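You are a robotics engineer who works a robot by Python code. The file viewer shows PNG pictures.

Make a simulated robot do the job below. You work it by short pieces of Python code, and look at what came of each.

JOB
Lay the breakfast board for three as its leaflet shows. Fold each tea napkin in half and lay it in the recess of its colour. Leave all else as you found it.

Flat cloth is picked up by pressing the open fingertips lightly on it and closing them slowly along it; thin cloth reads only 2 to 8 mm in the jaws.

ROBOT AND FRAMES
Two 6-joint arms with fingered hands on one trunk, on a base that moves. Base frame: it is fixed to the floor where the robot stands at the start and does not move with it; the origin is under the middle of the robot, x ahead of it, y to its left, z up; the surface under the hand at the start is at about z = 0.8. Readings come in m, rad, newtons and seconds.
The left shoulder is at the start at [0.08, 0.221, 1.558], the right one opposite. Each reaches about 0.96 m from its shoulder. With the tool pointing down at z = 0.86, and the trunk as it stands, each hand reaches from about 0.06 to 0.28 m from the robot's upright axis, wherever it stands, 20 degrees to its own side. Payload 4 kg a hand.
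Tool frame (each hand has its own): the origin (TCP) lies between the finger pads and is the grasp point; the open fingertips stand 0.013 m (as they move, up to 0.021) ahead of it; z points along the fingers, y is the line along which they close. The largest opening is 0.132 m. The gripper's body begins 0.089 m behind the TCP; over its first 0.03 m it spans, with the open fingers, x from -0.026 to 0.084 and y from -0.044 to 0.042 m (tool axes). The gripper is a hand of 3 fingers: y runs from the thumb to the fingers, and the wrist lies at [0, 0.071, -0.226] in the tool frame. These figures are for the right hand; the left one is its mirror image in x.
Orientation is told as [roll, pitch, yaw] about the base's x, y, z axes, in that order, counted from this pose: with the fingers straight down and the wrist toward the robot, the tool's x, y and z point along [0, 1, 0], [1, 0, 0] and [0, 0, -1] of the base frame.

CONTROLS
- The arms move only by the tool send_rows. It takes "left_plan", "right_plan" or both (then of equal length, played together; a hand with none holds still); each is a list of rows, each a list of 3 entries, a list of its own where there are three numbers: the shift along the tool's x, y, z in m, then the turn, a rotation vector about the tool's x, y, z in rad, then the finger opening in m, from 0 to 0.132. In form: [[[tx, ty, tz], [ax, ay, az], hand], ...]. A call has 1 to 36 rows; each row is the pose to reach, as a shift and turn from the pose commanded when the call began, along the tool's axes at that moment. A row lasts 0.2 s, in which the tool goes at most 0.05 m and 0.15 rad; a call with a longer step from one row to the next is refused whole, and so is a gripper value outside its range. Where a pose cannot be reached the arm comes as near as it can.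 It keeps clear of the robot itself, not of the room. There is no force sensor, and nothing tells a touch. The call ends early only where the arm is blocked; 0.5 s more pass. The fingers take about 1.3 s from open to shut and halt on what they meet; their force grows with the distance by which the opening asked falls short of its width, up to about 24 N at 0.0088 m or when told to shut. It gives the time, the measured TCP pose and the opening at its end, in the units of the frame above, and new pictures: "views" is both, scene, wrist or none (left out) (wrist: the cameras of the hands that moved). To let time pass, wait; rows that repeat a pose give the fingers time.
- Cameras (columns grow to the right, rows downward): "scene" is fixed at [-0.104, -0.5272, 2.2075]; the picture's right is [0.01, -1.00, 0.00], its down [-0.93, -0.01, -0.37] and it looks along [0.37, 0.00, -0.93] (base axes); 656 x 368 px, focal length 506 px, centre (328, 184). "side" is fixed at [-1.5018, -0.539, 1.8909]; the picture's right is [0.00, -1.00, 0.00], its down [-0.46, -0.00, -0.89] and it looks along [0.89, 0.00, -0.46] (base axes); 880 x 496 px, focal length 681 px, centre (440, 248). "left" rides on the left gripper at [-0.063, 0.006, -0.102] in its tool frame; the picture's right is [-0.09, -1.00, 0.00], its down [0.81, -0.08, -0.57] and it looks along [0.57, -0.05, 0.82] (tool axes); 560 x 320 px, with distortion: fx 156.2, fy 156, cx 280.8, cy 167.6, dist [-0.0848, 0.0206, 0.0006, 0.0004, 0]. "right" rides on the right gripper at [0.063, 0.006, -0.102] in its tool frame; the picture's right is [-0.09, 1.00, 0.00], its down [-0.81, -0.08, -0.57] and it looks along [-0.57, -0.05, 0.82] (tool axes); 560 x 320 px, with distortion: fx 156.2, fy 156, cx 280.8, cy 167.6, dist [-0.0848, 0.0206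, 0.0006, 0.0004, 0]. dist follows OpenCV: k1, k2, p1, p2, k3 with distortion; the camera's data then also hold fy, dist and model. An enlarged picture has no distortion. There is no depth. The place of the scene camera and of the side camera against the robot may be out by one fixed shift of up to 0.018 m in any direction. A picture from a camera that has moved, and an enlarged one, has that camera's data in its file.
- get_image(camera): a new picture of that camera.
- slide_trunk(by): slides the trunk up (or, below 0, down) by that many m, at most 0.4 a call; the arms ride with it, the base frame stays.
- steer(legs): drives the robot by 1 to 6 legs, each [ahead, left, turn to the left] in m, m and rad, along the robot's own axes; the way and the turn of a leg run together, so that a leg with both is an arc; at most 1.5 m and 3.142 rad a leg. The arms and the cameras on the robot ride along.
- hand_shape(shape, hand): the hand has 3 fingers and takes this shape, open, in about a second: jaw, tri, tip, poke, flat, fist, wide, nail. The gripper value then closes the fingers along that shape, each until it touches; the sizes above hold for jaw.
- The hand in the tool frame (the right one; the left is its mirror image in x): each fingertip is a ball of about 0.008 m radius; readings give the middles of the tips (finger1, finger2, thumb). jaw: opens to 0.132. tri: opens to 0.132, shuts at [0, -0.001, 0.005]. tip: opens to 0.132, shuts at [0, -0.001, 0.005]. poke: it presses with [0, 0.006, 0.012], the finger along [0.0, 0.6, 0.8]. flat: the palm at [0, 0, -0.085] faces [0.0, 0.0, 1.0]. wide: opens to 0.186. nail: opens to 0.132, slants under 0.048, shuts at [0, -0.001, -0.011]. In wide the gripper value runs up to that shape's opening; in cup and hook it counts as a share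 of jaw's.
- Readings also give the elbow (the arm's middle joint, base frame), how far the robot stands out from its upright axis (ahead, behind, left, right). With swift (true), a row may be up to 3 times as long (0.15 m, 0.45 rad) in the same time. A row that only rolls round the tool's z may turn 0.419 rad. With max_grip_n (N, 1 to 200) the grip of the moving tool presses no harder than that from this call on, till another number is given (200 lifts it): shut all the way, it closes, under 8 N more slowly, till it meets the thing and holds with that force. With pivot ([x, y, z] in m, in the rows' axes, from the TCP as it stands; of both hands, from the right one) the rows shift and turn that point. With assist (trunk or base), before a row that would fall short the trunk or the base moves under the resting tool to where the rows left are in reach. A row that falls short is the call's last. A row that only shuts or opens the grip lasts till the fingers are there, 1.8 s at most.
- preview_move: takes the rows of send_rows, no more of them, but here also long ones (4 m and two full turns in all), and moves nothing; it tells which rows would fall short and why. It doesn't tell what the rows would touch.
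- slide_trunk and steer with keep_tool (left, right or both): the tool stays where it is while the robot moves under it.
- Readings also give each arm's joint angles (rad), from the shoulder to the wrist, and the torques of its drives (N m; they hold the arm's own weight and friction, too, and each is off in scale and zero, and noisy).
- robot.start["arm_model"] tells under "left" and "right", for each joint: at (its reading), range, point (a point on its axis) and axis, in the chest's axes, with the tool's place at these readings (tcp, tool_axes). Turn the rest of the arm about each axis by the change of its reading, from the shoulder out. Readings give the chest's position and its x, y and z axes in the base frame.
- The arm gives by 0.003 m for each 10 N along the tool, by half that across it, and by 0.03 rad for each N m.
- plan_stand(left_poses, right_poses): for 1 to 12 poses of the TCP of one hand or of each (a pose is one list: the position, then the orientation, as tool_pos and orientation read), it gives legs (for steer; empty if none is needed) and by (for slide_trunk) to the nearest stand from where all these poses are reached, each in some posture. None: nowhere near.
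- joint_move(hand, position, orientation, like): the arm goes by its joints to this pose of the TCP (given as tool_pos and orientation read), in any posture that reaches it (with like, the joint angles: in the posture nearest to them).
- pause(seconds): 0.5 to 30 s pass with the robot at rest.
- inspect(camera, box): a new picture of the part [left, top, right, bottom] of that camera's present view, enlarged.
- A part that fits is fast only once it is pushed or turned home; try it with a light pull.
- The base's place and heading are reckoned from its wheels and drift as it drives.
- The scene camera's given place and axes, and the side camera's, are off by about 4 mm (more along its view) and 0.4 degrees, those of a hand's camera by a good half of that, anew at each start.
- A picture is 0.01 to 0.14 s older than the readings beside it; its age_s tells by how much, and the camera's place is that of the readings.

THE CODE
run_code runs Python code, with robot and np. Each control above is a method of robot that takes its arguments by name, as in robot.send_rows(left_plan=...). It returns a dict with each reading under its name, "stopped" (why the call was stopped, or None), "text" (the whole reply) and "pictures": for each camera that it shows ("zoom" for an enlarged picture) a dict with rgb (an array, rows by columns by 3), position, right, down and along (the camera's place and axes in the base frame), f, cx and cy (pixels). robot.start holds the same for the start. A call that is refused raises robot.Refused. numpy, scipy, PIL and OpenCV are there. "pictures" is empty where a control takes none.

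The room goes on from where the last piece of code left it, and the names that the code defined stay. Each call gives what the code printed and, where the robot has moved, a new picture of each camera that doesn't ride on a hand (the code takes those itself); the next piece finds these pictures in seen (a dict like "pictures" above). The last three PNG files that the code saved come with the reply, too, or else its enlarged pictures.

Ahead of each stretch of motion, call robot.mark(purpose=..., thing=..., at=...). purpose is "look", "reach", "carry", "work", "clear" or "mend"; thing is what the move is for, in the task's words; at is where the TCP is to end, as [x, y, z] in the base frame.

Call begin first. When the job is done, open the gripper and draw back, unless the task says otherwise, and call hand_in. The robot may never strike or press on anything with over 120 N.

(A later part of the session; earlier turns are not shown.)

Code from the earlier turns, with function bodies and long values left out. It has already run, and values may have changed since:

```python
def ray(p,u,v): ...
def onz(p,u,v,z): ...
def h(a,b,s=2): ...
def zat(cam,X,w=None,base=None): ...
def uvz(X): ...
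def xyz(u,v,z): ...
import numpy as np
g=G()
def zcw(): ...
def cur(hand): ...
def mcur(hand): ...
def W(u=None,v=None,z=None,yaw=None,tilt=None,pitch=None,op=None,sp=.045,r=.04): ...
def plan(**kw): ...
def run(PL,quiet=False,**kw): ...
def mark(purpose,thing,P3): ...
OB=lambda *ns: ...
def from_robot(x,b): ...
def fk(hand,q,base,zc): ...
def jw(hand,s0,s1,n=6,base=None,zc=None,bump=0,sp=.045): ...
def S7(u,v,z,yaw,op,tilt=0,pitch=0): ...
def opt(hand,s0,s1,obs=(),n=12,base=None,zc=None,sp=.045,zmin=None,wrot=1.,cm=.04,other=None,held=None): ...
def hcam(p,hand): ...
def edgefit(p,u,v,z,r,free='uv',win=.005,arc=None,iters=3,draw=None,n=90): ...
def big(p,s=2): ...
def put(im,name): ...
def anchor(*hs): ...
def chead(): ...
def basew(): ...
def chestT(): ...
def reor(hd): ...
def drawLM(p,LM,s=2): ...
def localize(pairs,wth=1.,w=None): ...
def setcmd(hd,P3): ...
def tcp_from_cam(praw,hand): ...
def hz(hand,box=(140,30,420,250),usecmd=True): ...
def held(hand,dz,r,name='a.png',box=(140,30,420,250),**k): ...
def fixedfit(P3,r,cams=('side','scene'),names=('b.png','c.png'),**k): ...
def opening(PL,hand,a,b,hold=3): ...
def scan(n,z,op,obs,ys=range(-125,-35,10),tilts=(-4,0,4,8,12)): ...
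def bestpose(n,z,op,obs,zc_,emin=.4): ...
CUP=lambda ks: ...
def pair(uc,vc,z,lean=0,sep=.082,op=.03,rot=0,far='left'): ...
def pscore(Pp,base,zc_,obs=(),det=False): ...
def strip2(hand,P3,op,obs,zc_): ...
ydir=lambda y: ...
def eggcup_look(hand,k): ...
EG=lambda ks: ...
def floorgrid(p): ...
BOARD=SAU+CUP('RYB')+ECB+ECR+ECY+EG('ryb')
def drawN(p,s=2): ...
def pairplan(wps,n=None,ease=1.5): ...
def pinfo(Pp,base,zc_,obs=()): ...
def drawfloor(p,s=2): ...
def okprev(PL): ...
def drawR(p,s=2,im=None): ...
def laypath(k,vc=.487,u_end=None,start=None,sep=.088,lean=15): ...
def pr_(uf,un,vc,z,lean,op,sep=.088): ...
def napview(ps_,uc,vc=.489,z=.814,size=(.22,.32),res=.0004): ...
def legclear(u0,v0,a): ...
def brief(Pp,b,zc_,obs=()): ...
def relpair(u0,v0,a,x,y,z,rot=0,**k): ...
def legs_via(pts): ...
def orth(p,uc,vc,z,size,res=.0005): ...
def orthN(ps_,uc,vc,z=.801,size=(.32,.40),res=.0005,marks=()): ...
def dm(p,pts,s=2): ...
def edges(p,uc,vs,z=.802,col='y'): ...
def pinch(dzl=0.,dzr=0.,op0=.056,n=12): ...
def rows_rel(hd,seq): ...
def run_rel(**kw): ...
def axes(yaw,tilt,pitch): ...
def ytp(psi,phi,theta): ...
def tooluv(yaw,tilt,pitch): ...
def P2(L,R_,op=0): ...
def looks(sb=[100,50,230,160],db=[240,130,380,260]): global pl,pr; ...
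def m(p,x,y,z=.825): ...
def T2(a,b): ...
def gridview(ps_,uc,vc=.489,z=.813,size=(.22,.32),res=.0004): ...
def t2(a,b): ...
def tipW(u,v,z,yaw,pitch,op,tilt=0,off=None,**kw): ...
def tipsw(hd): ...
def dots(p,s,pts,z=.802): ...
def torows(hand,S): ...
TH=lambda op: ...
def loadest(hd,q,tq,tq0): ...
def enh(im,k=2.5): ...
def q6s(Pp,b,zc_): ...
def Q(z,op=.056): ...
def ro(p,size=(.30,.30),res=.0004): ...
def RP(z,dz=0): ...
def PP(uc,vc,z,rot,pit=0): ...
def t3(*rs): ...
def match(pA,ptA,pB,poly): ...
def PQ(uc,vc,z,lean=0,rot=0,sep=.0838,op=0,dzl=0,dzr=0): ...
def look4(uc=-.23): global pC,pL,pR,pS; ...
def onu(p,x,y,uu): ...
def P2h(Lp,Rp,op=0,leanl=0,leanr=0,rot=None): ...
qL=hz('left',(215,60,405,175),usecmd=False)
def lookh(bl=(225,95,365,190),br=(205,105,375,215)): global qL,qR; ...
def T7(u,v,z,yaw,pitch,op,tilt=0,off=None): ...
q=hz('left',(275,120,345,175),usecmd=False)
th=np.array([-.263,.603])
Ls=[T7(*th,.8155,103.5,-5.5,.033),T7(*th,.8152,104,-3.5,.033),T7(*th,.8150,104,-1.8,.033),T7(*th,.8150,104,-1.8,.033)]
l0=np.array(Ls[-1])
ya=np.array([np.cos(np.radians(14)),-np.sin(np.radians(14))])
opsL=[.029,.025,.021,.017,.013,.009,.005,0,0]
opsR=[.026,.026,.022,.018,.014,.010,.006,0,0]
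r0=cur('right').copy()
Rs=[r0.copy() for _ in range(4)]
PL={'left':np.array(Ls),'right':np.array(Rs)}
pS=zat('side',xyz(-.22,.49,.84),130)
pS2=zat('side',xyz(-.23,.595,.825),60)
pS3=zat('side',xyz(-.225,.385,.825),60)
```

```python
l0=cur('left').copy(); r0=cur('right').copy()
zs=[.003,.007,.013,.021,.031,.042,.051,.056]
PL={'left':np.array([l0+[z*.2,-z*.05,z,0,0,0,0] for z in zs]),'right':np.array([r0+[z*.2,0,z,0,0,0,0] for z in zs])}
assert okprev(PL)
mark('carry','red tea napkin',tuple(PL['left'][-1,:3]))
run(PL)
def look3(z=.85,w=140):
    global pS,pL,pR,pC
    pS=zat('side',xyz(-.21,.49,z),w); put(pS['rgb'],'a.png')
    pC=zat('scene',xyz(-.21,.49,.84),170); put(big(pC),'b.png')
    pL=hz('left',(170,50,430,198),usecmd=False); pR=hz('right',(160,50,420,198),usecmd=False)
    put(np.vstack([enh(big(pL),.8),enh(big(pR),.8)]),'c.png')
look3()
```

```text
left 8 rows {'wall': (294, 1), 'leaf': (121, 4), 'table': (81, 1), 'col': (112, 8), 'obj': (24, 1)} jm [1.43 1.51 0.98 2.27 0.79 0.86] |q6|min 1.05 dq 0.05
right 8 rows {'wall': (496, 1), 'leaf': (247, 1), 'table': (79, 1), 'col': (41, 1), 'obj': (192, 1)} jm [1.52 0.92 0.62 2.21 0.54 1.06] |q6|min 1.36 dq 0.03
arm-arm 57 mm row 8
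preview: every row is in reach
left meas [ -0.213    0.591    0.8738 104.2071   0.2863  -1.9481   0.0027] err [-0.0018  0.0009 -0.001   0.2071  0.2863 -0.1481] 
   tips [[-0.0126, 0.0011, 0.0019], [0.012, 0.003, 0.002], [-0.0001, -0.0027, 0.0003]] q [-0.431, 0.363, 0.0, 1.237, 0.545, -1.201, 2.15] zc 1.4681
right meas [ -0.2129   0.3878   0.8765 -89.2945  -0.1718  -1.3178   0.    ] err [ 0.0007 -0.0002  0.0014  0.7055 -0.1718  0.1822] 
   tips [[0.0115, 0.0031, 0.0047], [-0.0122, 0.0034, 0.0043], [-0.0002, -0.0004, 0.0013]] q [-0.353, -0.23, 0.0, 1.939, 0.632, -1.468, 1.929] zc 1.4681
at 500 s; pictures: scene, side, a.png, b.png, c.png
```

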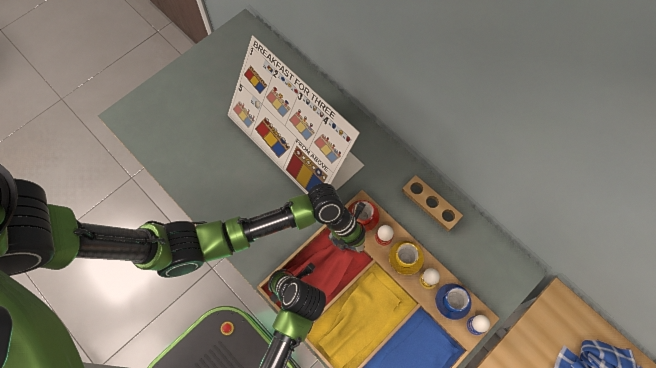

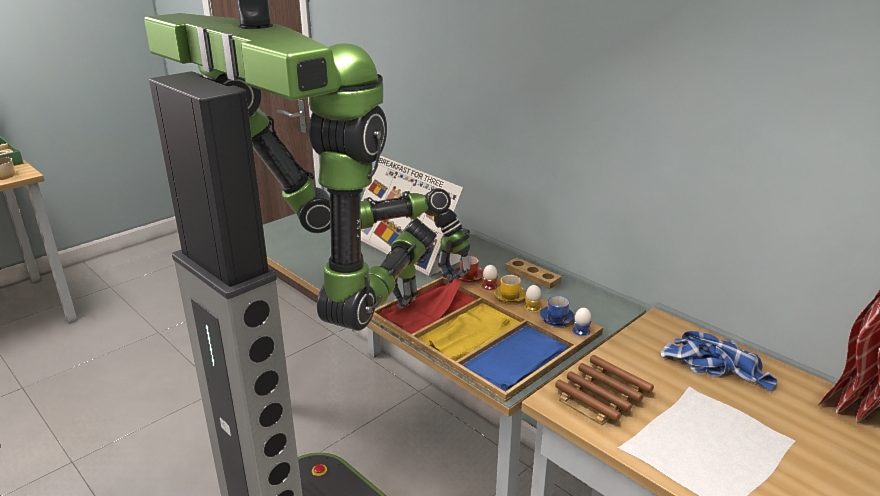

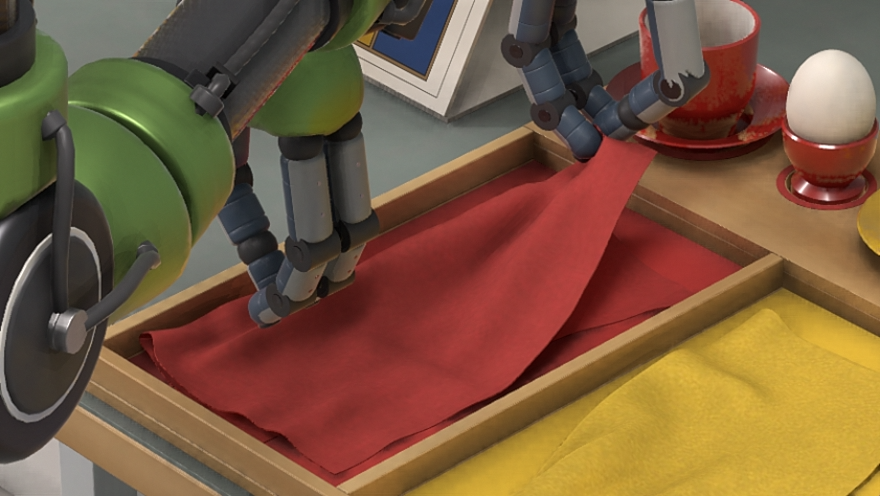

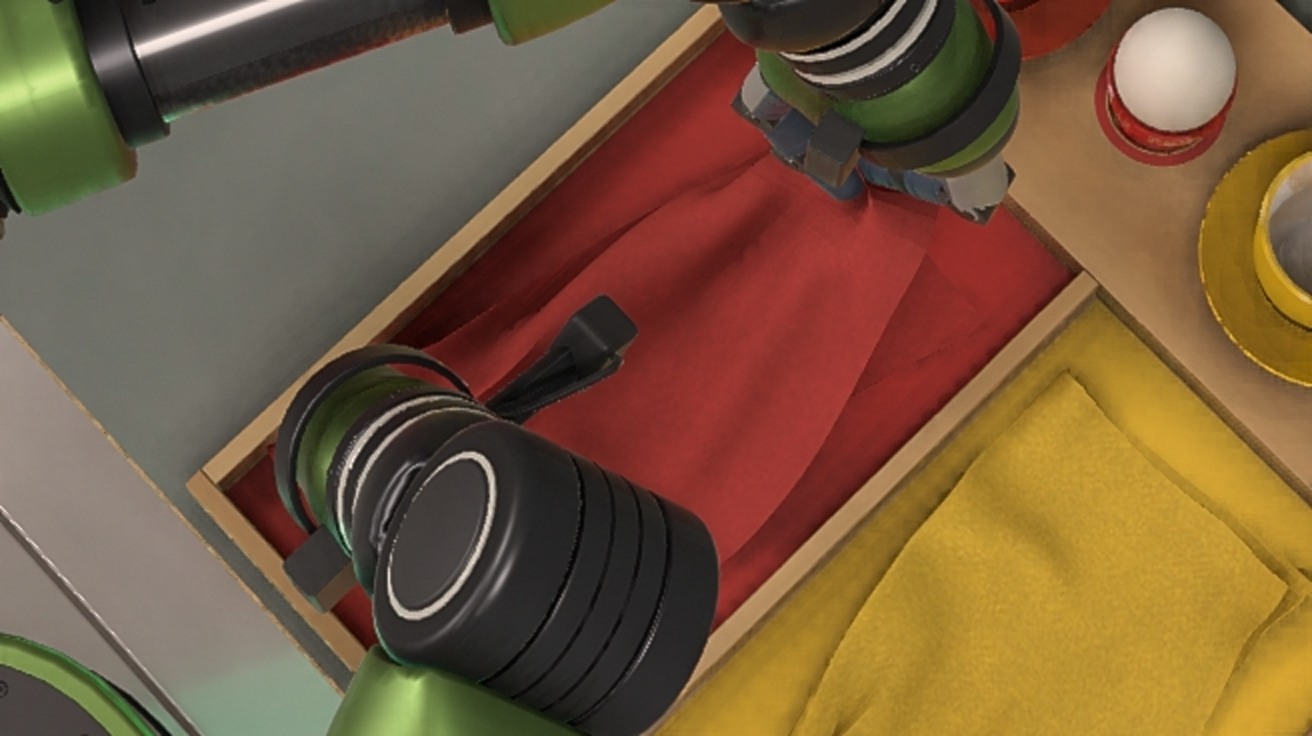

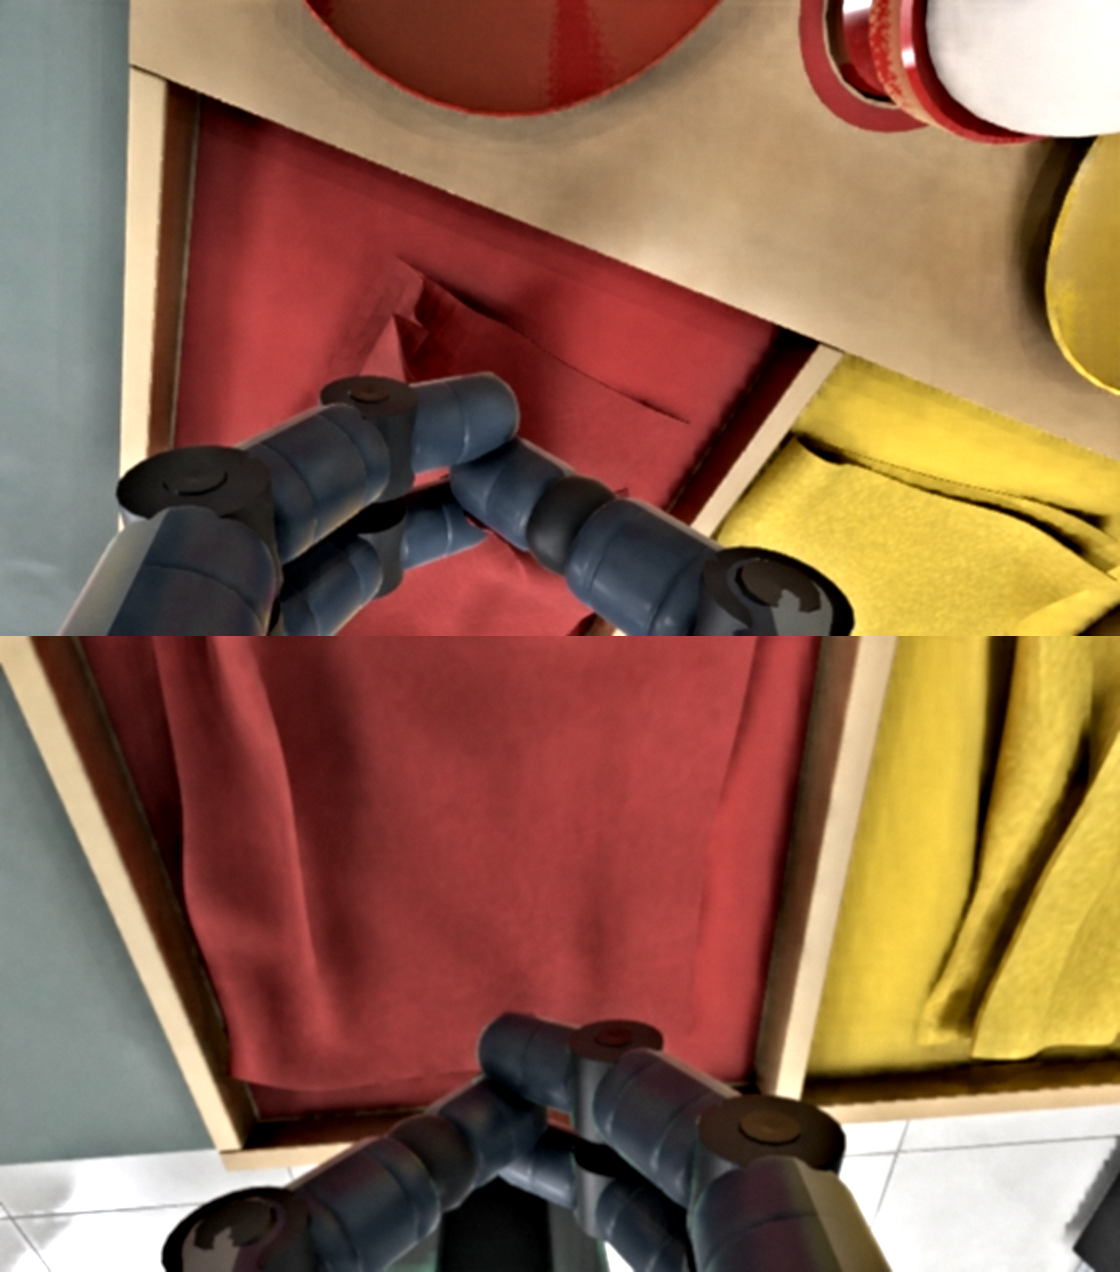

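```python
pS2=zat('side',xyz(-.21,.39,.82),75); put(enh(pS2['rgb'],1.5),'a.png')
q=hz('right',(200,100,370,197),usecmd=False); put(enh(big(q),1.5),'b.png')
print('top corner',uvz(onz(pS,335,474,.8125)),'bottom corner',uvz(onz(pS,270,441,.8115)))
print('edge',m(pR,693,1030-636,.8125),m(pR,705,880-636,.8125),m(pR,722,820-636,.8125),'fold',m(pR,232,1075-636,.82),m(pR,185,880-636,.82))
print('bottom far',m(pL,690,422,.8115),m(pL,398,257,.812))
print('bottom edge (scene)',m(pC,1005,318,.8115),m(pC,855,398,.8115))
print(mcur('left'))
```

```text
top corner [-0.2666  0.3692  0.8125] bottom corner [-0.2263  0.3668  0.8115]
edge [-0.2663  0.3725  0.8125] [-0.2659  0.4144  0.8125] [-0.2688  0.4279  0.8125] fold [-0.1309  0.374   0.82  ] [-0.1379  0.4268  0.82  ]
bottom far [-0.2768  0.5916  0.8115] [-0.1828  0.6069  0.812 ]
bottom edge (scene) [-0.2786  0.598   0.8115] [-0.2613  0.5382  0.8115]
[ -0.213    0.591    0.8738 104.2071   0.2863  -1.9481   0.0027]
at 504 s; pictures: a.png, b.png
```

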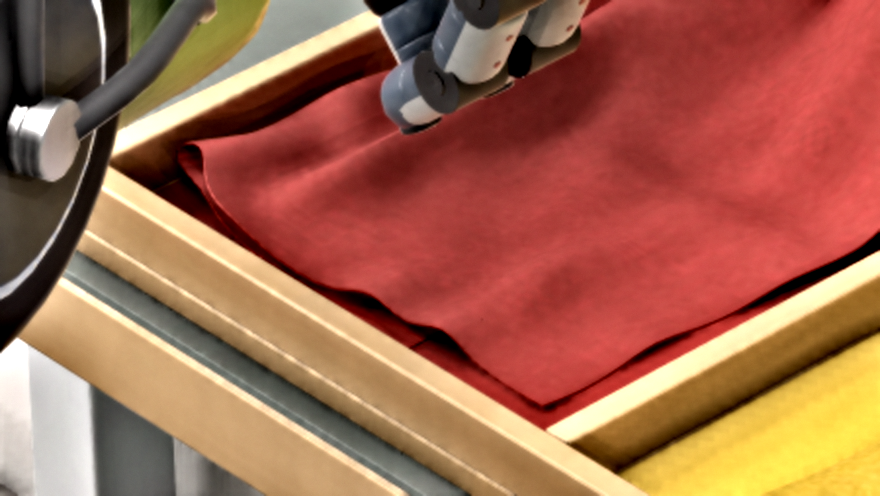

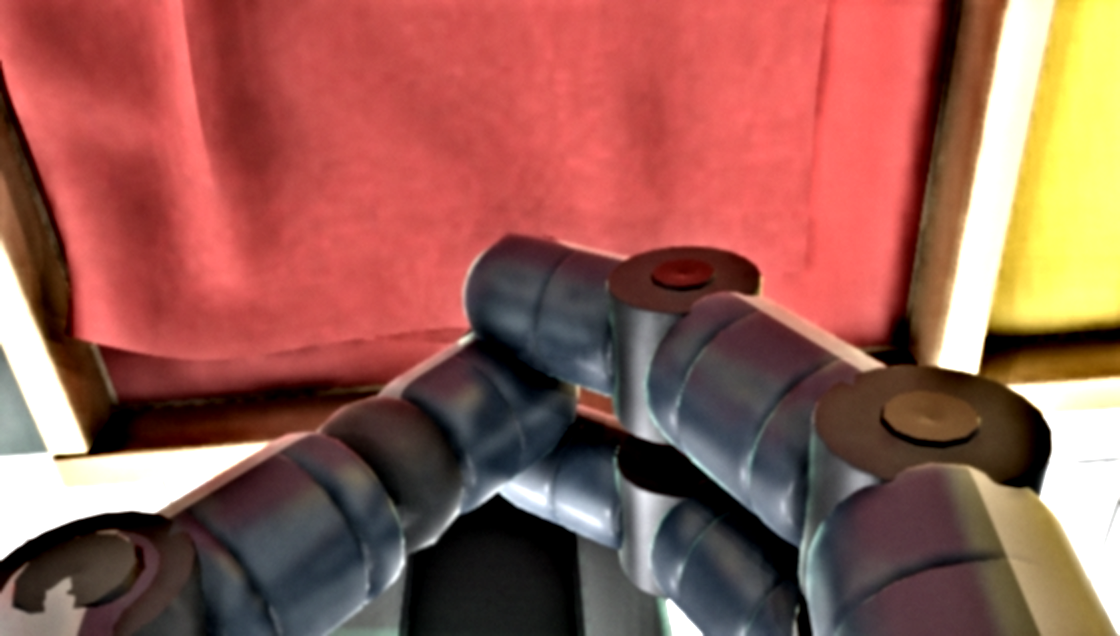

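```python
o0=.037; u0=-.2328; v0=.393
PL=plan(right=[W(-.224,.391,.858,-90,0,-1.2,.03,sp=.014,r=.01),W(u0,v0,.834,-90,0,-1,o0,sp=.012,r=.004),W(u0,v0,.8188,-90,0,-1,o0,sp=.005)])
A=PL['right']; r0=A[-1].copy(); Rs=[r0.copy()]
ops=[.033,.029,.025,.021,.017,.013,.009,.005,0,0]
for i,o in enumerate(ops):
    s=r0.copy(); s[0]+=(o0-o)/2*.85; s[2]-=.001*min(1,i/7); s[6]=o; Rs.append(s)
PL={'right':np.vstack([A,Rs])}
print(PL['right'].round(4))
assert okprev(PL)
mark('mend','red tea napkin: pinch the near corner of its top layer again',(-.217,v0,.822))
run(PL)
print(tipsw('right').round(4),g.st['right_joint torques'],mcur('left'))
pS3=zat('side',xyz(-.215,.385,.825),60); put(enh(pS3['rgb'],1.2),'a.png')
q=hz('right',(200,100,370,215),usecmd=False); put(enh(big(q),1.),'b.png')
```

```text
[[ -0.2154   0.3885   0.8721 -90.       0.      -1.447    0.0053]
 [ -0.2206   0.39     0.8636 -90.       0.      -1.3      0.0199]
 [ -0.2256   0.3913   0.8533 -90.       0.      -1.1659   0.0306]
 [ -0.2294   0.3922   0.8434 -90.       0.      -1.078    0.0343]
 [ -0.2324   0.3929   0.834  -90.       0.      -1.0083   0.0367]
 [ -0.2328   0.393    0.8287 -90.       0.      -1.       0.037 ]
 [ -0.2328   0.393    0.8243 -90.       0.      -1.       0.037 ]
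 [ -0.2328   0.393    0.8203 -90.       0.      -1.       0.037 ]
 [ -0.2328   0.393    0.8188 -90.       0.      -1.       0.037 ]
 [ -0.2328   0.393    0.8188 -90.       0.      -1.       0.037 ]
 [ -0.2311   0.393    0.8188 -90.       0.      -1.       0.033 ]
 [ -0.2294   0.393    0.8187 -90.       0.      -1.       0.029 ]
 [ -0.2277   0.393    0.8185 -90.       0.      -1.       0.025 ]
 [ -0.226    0.393    0.8184 -90.       0.      -1.       0.021 ]
 [ -0.2243   0.393    0.8182 -90.       0.      -1.       0.017 ]
 [ -0.2226   0.393    0.8181 -90.       0.      -1.       0.013 ]
 [ -0.2209   0.393    0.8179 -90.       0.      -1.       0.009 ]
 [ -0.2192   0.393    0.8178 -90.       0.      -1.       0.005 ]
 [ -0.2171   0.393    0.8178 -90.       0.      -1.       0.    ]
 [ -0.2171   0.393    0.8178 -90.       0.      -1.       0.    ]]
right 20 rows {'wall': (491, 11), 'leaf': (238, 19), 'table': (74, 18), 'col': (39, 9), 'obj': (185, 19)} jm [1.53 0.92 0.63 2.2  0.54 1.07] |q6|min 1.35 dq 0.03
arm-arm 56 mm row 1
preview: every row is in reach
right meas [ -0.2173   0.392    0.8206 -89.353   -0.401   -0.7449   0.0076] err [-0.0002 -0.001   0.0028  0.647  -0.401   0.2551] 
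   tips [[0.0121, 0.006, 0.0022], [-0.0119, 0.0059, 0.0034], [-0.0004, -0.0046, 0.0005]] q [-0.326, -0.215, 0.0, 1.761, 0.661, -1.354, 1.81] zc 1.4681
[[-0.2232  0.4042  0.8184]
 [-0.2234  0.3802  0.8174]
 [-0.2127  0.3916  0.82  ]] [-0.23, 5.69, 0.63, 5.14, 0.62, 0.11, 0.12] [ -0.2132   0.5909   0.8738 104.2071   0.2863  -1.9481   0.0027]
at 510 s; pictures: scene, side, a.png, b.png
```

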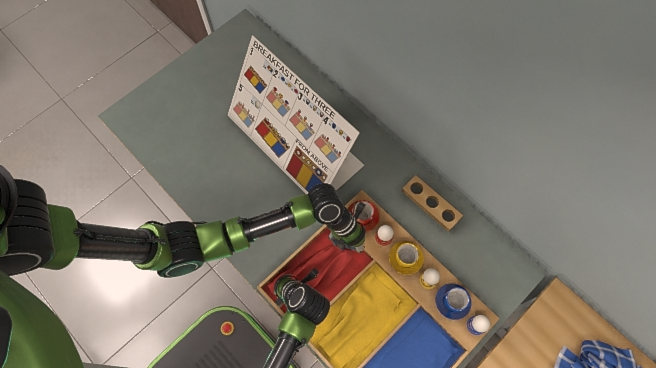

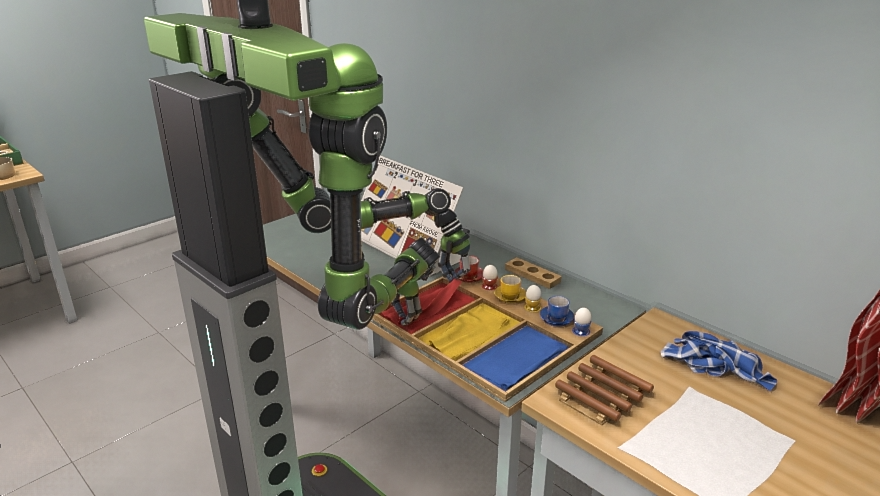

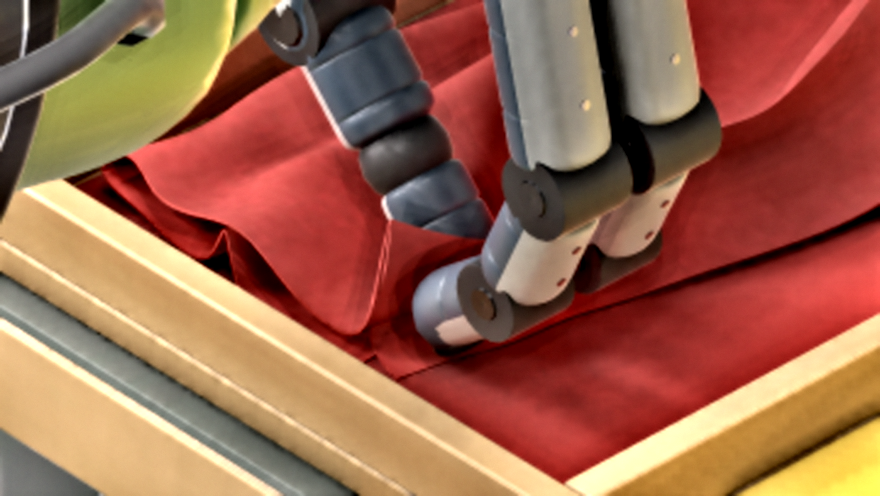

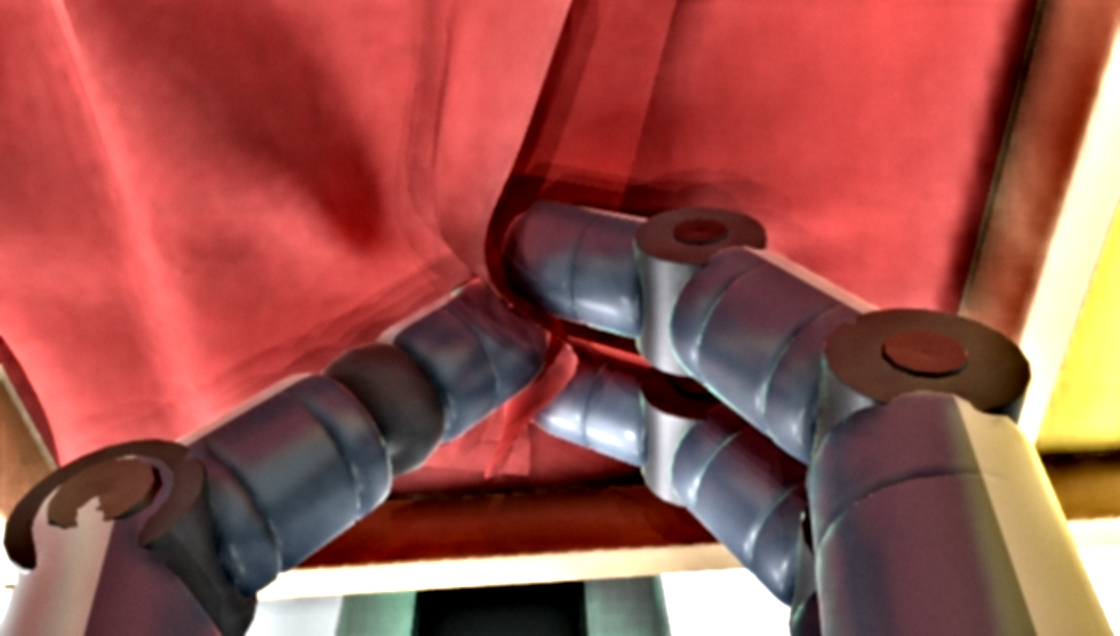

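```python
def PC(u,z,lean=0,dv=0,yl=100,yr=-90,dul=0.,dzl=0.,op=0):
    return {'left':S7(u+dul,.590+dv,z+dzl,yl,op,0,-lean),'right':S7(u,.391+dv,z,yr,op,0,lean)}
b=basew(); zc_=zcw()
for Pp in [PC(-.2,.9),PC(-.22,.98),PC(-.26,1.04),PC(-.27,1.05),PC(-.2,.97),PC(-.13,.90),PC(-.14,.89,5),PC(-.2,.88,8),PC(-.245,.83,5)]:
    print(Pp['right'][:3],[brief(Pp,b,z,BOARD) for z in (zc_,zc_+.04)])
print(cur('left'),cur('right'))
```

```text
[-0.2    0.391  0.9  ] ['s42 aa52 el1.34/1.99', 's43 aa52 el1.22/1.88']
[-0.22   0.391  0.98 ] ['s38 aa52 el1.51/2.20', 's39 aa52 el1.42/2.11']
[-0.26   0.391  1.04 ] ['s16 aa52 el1.54/2.35', 's34 aa52 el1.47/2.27']
[-0.27   0.391  1.05 ] ['s3 aa52 el1.54/2.37', 's33 aa52 el1.47/2.30']
[-0.2    0.391  0.97 ] ['s40 aa52 el1.52/2.17', 's41 aa52 el1.42/2.07']
[-0.13   0.391  0.9  ] ['s41 aa52 el1.43/1.91', 's42 aa52 el1.31/1.80']
[-0.14   0.391  0.89 ] ['s43 aa54 el1.37/1.91', 's43 aa54 el1.25/1.79']
[-0.2    0.391  0.88 ] ['s40 aa55 el1.23/1.93', 's40 aa55 el1.08/1.81']
[-0.245  0.391  0.83 ] ['s34 aa54 el0.96/1.81', 's33 aa54 el0.74/1.68']
[ -0.2112   0.5901   0.8748 104.       0.      -1.8      0.    ] [ -0.2171   0.393    0.8178 -90.       0.      -1.       0.    ]
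at 510 s; pictures: none, as the robot has not moved
```

```python
for Pp in [PC(-.245,1.03),PC(-.255,1.03),PC(-.265,1.025),PC(-.265,1.015)]: print(Pp['right'][:3],brief(Pp,b,zc_,BOARD))
r0=cur('right').copy(); l0=cur('left').copy()
Rs=[r0+[z*.15,0,z,0,0,0,0] for z in (.003,.007,.013,.021,.031,.043,.056)]
Ls=[l0+[0,0,z,0,0,0,0] for z in (0,0,0,0,.001,.003,.008)]
n0=len(Rs)
from scipy.interpolate import PchipInterpolator
def interp(keys,ts,n):
    return PchipInterpolator(ts,np.array(keys,float),axis=0)(np.linspace(ts[0],ts[-1],n+1)[1:])
K=[PC(-.205,.93,yl=102),PC(-.222,.99),PC(-.25,1.03)]
Lp=interp([Ls[-1]]+[k['left'] for k in K],[0,3.5,7,11],11); Rp=interp([Rs[-1]]+[k['right'] for k in K],[0,3.5,7,11],11)
PL={'left':np.vstack([Ls,Lp]),'right':np.vstack([Rs,Rp])}
print(PL['left'].round(3)[:,:4],PL['right'].round(3)[:,:4])
assert okprev(PL)
mark('carry','red tea napkin',(-.25,.49,1.03))
run(PL)
look3(.92,175)
```

```text
[-0.245  0.391  1.03 ] s32 aa52 el1.55/2.32
[-0.255  0.391  1.03 ] s26 aa52 el1.54/2.33
[-0.265  0.391  1.025] s25 aa52 el1.51/2.32
[-0.265  0.391  1.015] s32 aa52 el1.49/2.30
[[ -0.211   0.59    0.875 104.   ]
 [ -0.211   0.59    0.875 104.   ]
 [ -0.211   0.59    0.875 104.   ]
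 [ -0.211   0.59    0.875 104.   ]
 [ -0.211   0.59    0.876 104.   ]
 [ -0.211   0.59    0.878 104.   ]
 [ -0.211   0.59    0.883 104.   ]
 [ -0.207   0.59    0.895 103.429]
 [ -0.206   0.59    0.908 102.857]
 [ -0.205   0.59    0.923 102.286]
 [ -0.206   0.59    0.938 101.679]
 [ -0.21    0.59    0.956 100.933]
 [ -0.216   0.59    0.975 100.28 ]
 [ -0.222   0.59    0.99  100.   ]
 [ -0.228   0.59    1.002 100.   ]
 [ -0.235   0.59    1.013 100.   ]
 [ -0.242   0.59    1.023 100.   ]
 [ -0.25    0.59    1.03  100.   ]] [[ -0.217   0.393   0.821 -90.   ]
 [ -0.216   0.393   0.825 -90.   ]
 [ -0.215   0.393   0.831 -90.   ]
 [ -0.214   0.393   0.839 -90.   ]
 [ -0.212   0.393   0.849 -90.   ]
 [ -0.211   0.393   0.861 -90.   ]
 [ -0.209   0.393   0.874 -90.   ]
 [ -0.206   0.392   0.889 -90.   ]
 [ -0.205   0.391   0.905 -90.   ]
 [ -0.205   0.391   0.922 -90.   ]
 [ -0.206   0.391   0.939 -90.   ]
 [ -0.21    0.391   0.957 -90.   ]
 [ -0.216   0.391   0.975 -90.   ]
 [ -0.222   0.391   0.99  -90.   ]
 [ -0.228   0.391   1.002 -90.   ]
 [ -0.235   0.391   1.013 -90.   ]
 [ -0.242   0.391   1.023 -90.   ]
 [ -0.25    0.391   1.03  -90.   ]]
left 18 rows {'wall': (297, 18), 'leaf': (123, 1), 'table': (136, 1), 'col': (110, 9), 'obj': (49, 1)} jm [1.39 1.49 1.02 2.29 0.46 0.67] |q6|min 1.21 dq 0.05
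right 18 rows {'wall': (491, 1), 'leaf': (239, 1), 'table': (77, 1), 'col': (37, 16), 'obj': (186, 1)} jm [1.51 0.93 0.24 2.13 0.1  0.87] |q6|min 1.35 dq 0.05
arm-arm 52 mm row 13
preview: every row is in reach
left meas [ -0.2523   0.5924   1.0288 100.0149   0.1146  -0.0573   0.0027] err [-0.0023  0.0024 -0.0012  0.0149  0.1146 -0.0573] 
   tips [[-0.0126, 0.0011, 0.0019], [0.012, 0.0029, 0.0036], [-0.0001, -0.0027, 0.0003]] q [-0.482, 0.463, 0.0, 1.538, 0.538, -1.534, 2.332] zc 1.4674
right meas [ -0.2499   0.3914   1.0305 -89.3478  -0.2865   0.       0.0071] err [ 0.0001  0.0004  0.0005  0.6522 -0.2865  0.    ] 
   tips [[0.0119, 0.005, 0.0023], [-0.0119, 0.0059, 0.0034], [-0.0004, -0.0046, 0.0005]] q [-0.208, -0.14, 0.0, 2.323, 0.735, -1.913, 2.128] zc 1.4674
at 518 s; pictures: scene, side, a.png, b.png, c.png
```

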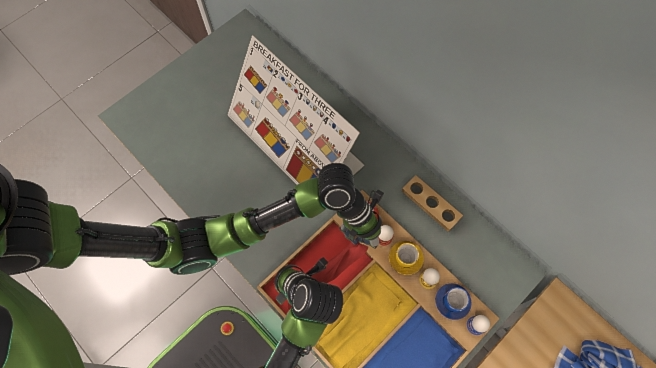

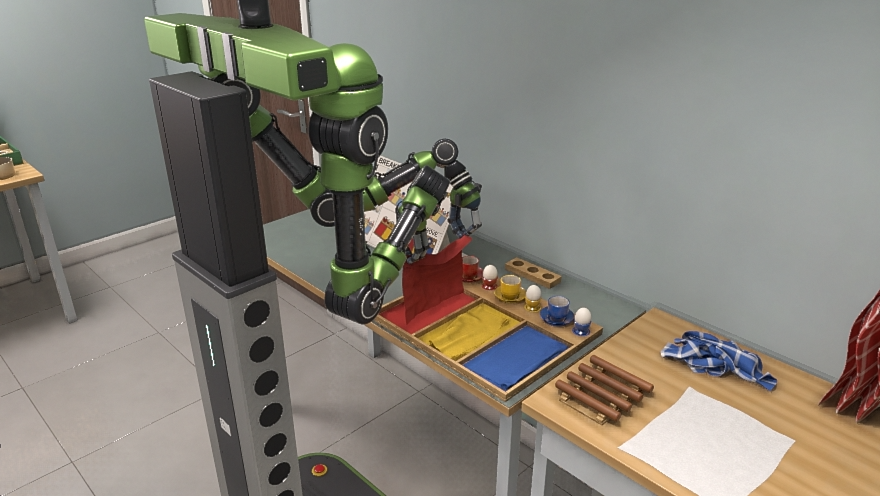

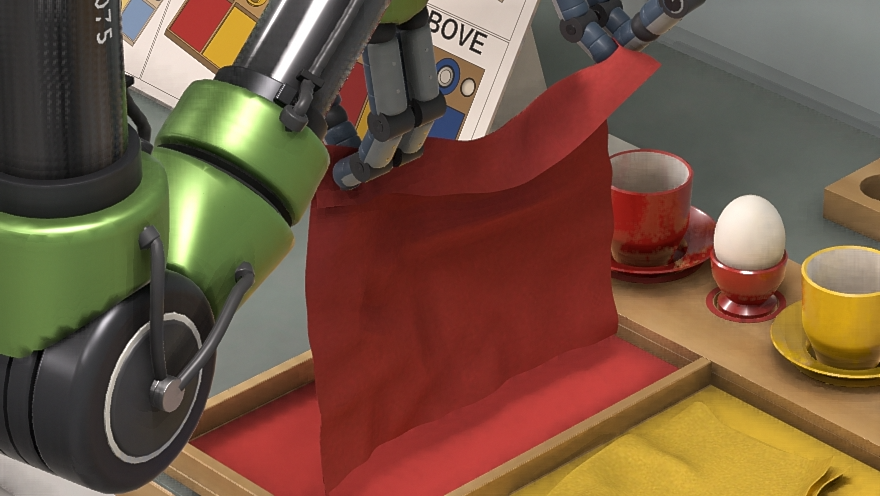

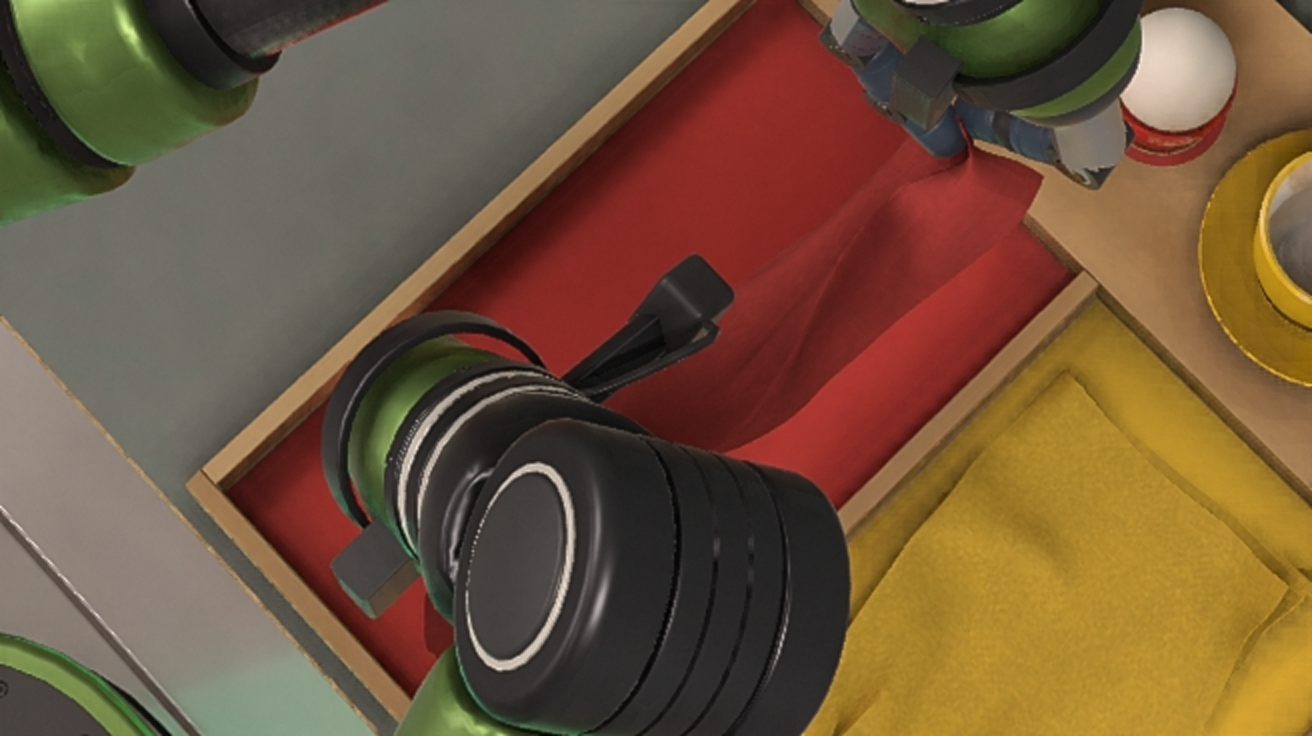

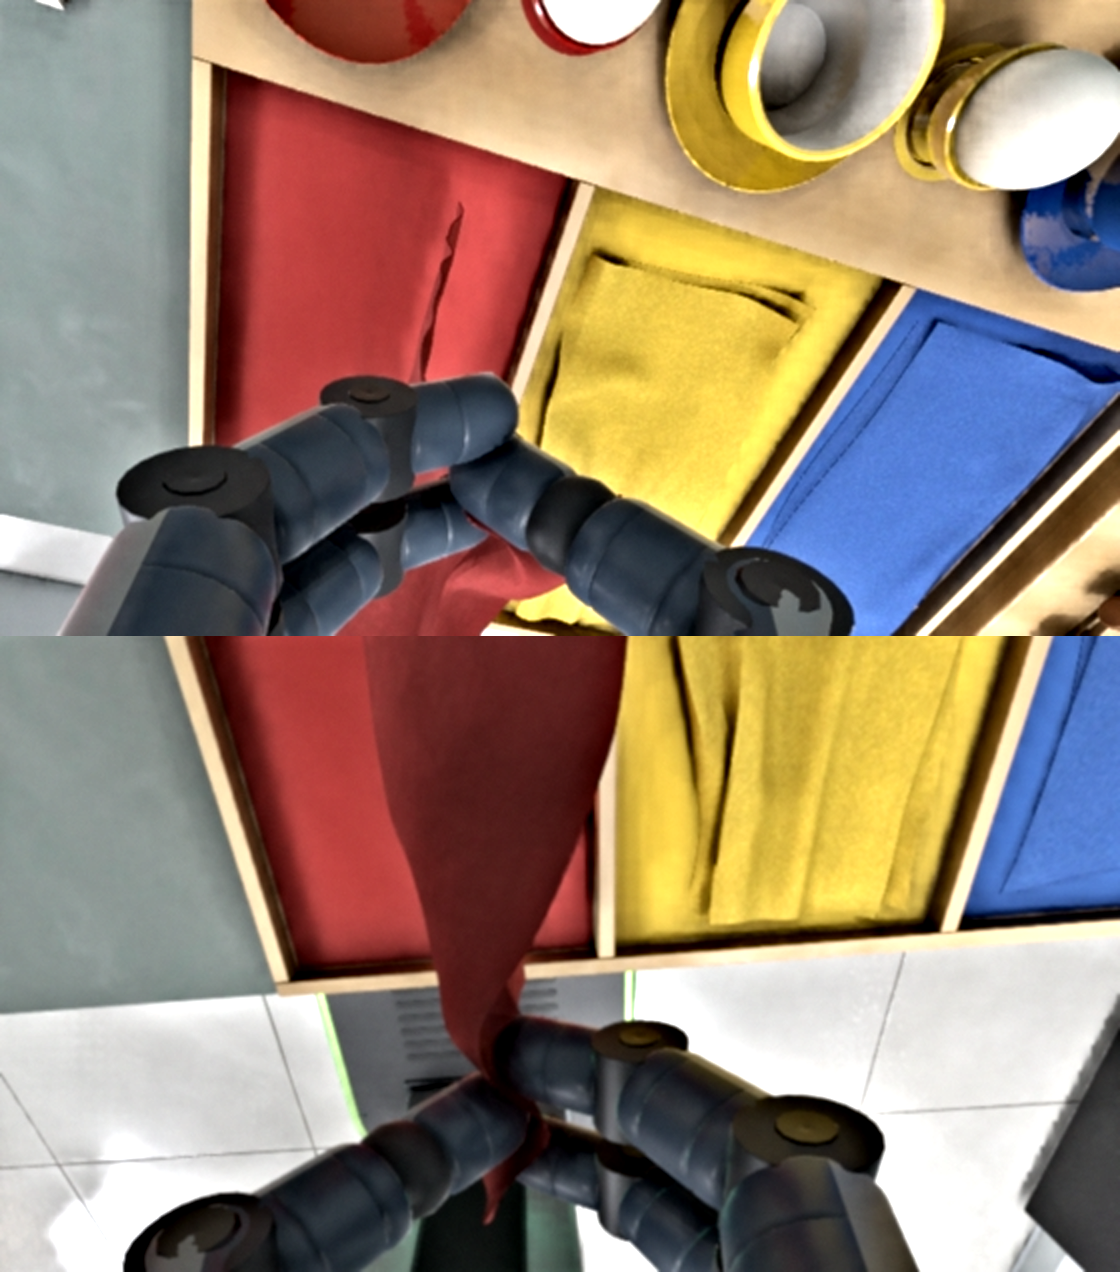

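```python
print('far low',t3(ray(pS,618,334),ray(pL,*h(460,203))),'far top corner',t3(ray(pS,661,64),ray(pC,*h(1043,178))))
pS2=zat('side',xyz(-.245,.40,.84),80); put(enh(pS2['rgb'],1.5),'a.png')
pS3=zat('side',xyz(-.25,.40,1.01),70); put(enh(pS3['rgb'],1.5),'b.png')
print([onu(pS,329,494,uu) for uu in(-.24,-.25,-.26)])
print(mcur('left'),mcur('right'))
```

```text
far low (array([-0.2387,  0.6064,  0.8287]), array([0.0009, 0.0009])) far top corner (array([-0.2809,  0.5928,  1.0285]), array([0.0003, 0.0003]))
[array([-0.24  ,  0.3751,  0.823 ]), array([-0.25  ,  0.3664,  0.8319]), array([-0.26  ,  0.3576,  0.8407])]
[ -0.2523   0.5924   1.0288 100.0149   0.1146  -0.0573   0.0027] [ -0.2499   0.3914   1.0305 -89.3478  -0.2865   0.       0.0071]
at 523 s; pictures: a.png, b.png
```

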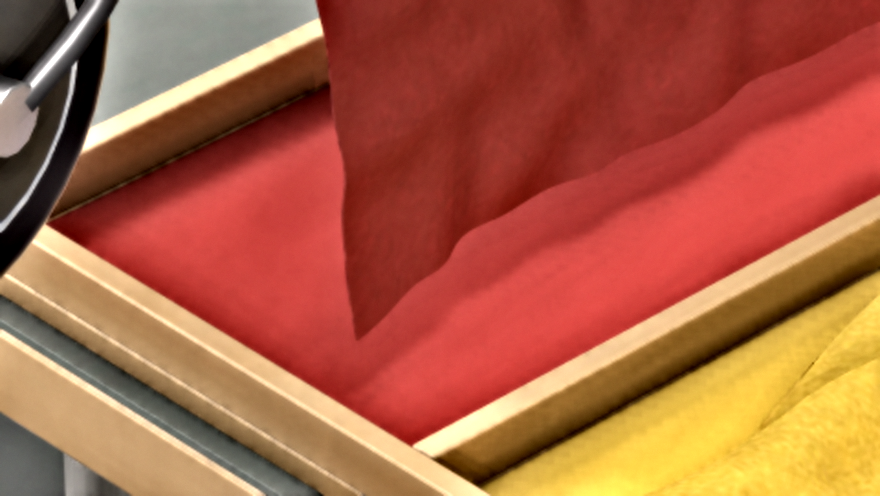

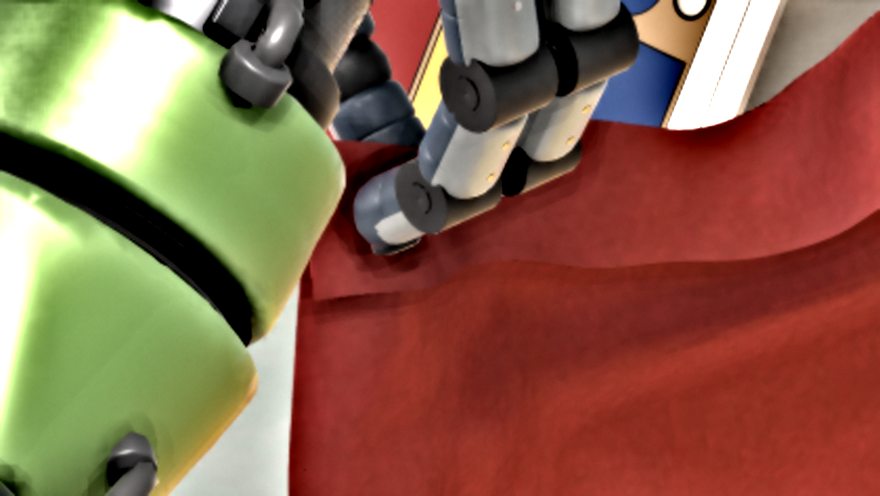

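```python
keys=[{'left':cur('left').copy(),'right':cur('right').copy()},
      PC(-.271,1.022,dv=-.005,dul=-.009),
      PC(-.273,1.010,dv=-.006,dul=-.009),
      PC(-.258,.994,dv=-.006,dul=-.008),
      PC(-.205,.941,dv=-.006,dul=-.007),
      PC(-.158,.893,dv=-.005,dul=-.005),
      PC(-.156,.886,dv=-.005,dul=-.005),
      PC(-.178,.884,2,dv=-.005,dul=-.004),
      PC(-.203,.868,4,dv=-.005,dul=-.003)]
for k,dvl in zip(keys[-3:],(.003,.006,.009)): k['left'][1]+=dvl
ts=[0,2,3.3,5,9,13,14.3,16.5,19]
PL={hd:interp([k[hd] for k in keys],ts,19) for hd in ('left','right')}
print(np.c_[PL['left'][:,:3],PL['right'][:,:3]].round(3))
assert okprev(PL)
mark('work','red tea napkin: lay its lower half and fold the upper half back',(-.204,.49,.868))
run(PL)
look3(.85,140)
```

```text
[[-0.27   0.587  1.027 -0.264  0.388  1.027]
 [-0.28   0.585  1.022 -0.271  0.386  1.022]
 [-0.282  0.584  1.013 -0.273  0.385  1.013]
 [-0.278  0.584  1.004 -0.269  0.385  1.004]
 [-0.266  0.584  0.994 -0.258  0.385  0.994]
 [-0.254  0.584  0.982 -0.246  0.385  0.982]
 [-0.24   0.584  0.968 -0.233  0.385  0.968]
 [-0.226  0.584  0.954 -0.218  0.385  0.954]
 [-0.212  0.584  0.941 -0.205  0.385  0.941]
 [-0.198  0.584  0.928 -0.191  0.385  0.928]
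 [-0.182  0.584  0.914 -0.176  0.386  0.914]
 [-0.17   0.585  0.902 -0.164  0.386  0.902]
 [-0.163  0.585  0.893 -0.158  0.386  0.893]
 [-0.161  0.587  0.887 -0.156  0.386  0.887]
 [-0.165  0.589  0.885 -0.16   0.386  0.885]
 [-0.176  0.59   0.885 -0.172  0.386  0.885]
 [-0.187  0.592  0.883 -0.183  0.386  0.883]
 [-0.196  0.593  0.877 -0.193  0.386  0.877]
 [-0.206  0.594  0.868 -0.203  0.386  0.868]]
left 19 rows {'wall': (291, 19), 'leaf': (87, 14), 'table': (130, 19), 'col': (108, 12), 'obj': (41, 19)} jm [1.34 1.44 1.05 2.24 0.49 0.65] |q6|min 1.25 dq 0.06
right 19 rows {'wall': (497, 1), 'leaf': (245, 14), 'table': (118, 19), 'col': (33, 3), 'obj': (208, 19)} jm [1.36 0.9  0.23 2.12 0.08 0.9 ] |q6|min 1.40 dq 0.06
arm-arm 52 mm row 12
preview: every row is in reach
left meas [ -0.2077   0.5943   0.8683 100.0384   0.343   -3.9535   0.0027] err [-0.0017  0.0003  0.0003  0.0384  0.343   0.0465] 
   tips [[-0.0126, 0.0011, 0.0019], [0.012, 0.0029, 0.0036], [-0.0001, -0.0027, 0.0003]] q [-0.426, 0.396, 0.0, 1.176, 0.545, -1.239, 2.075] zc 1.4674
right meas [ -0.203    0.3851   0.8692 -89.2613  -0.4      4.1827   0.007 ] err [-0.     -0.0009  0.0012  0.7387 -0.4     0.1827] 
   tips [[0.0113, 0.0058, 0.002], [-0.0119, 0.0059, 0.0034], [-0.0004, -0.0046, 0.0005]] q [-0.318, -0.243, 0.0, 1.909, 0.735, -1.429, 1.868] zc 1.4674
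at 534 s; pictures: scene, side, a.png, b.png, c.png
```

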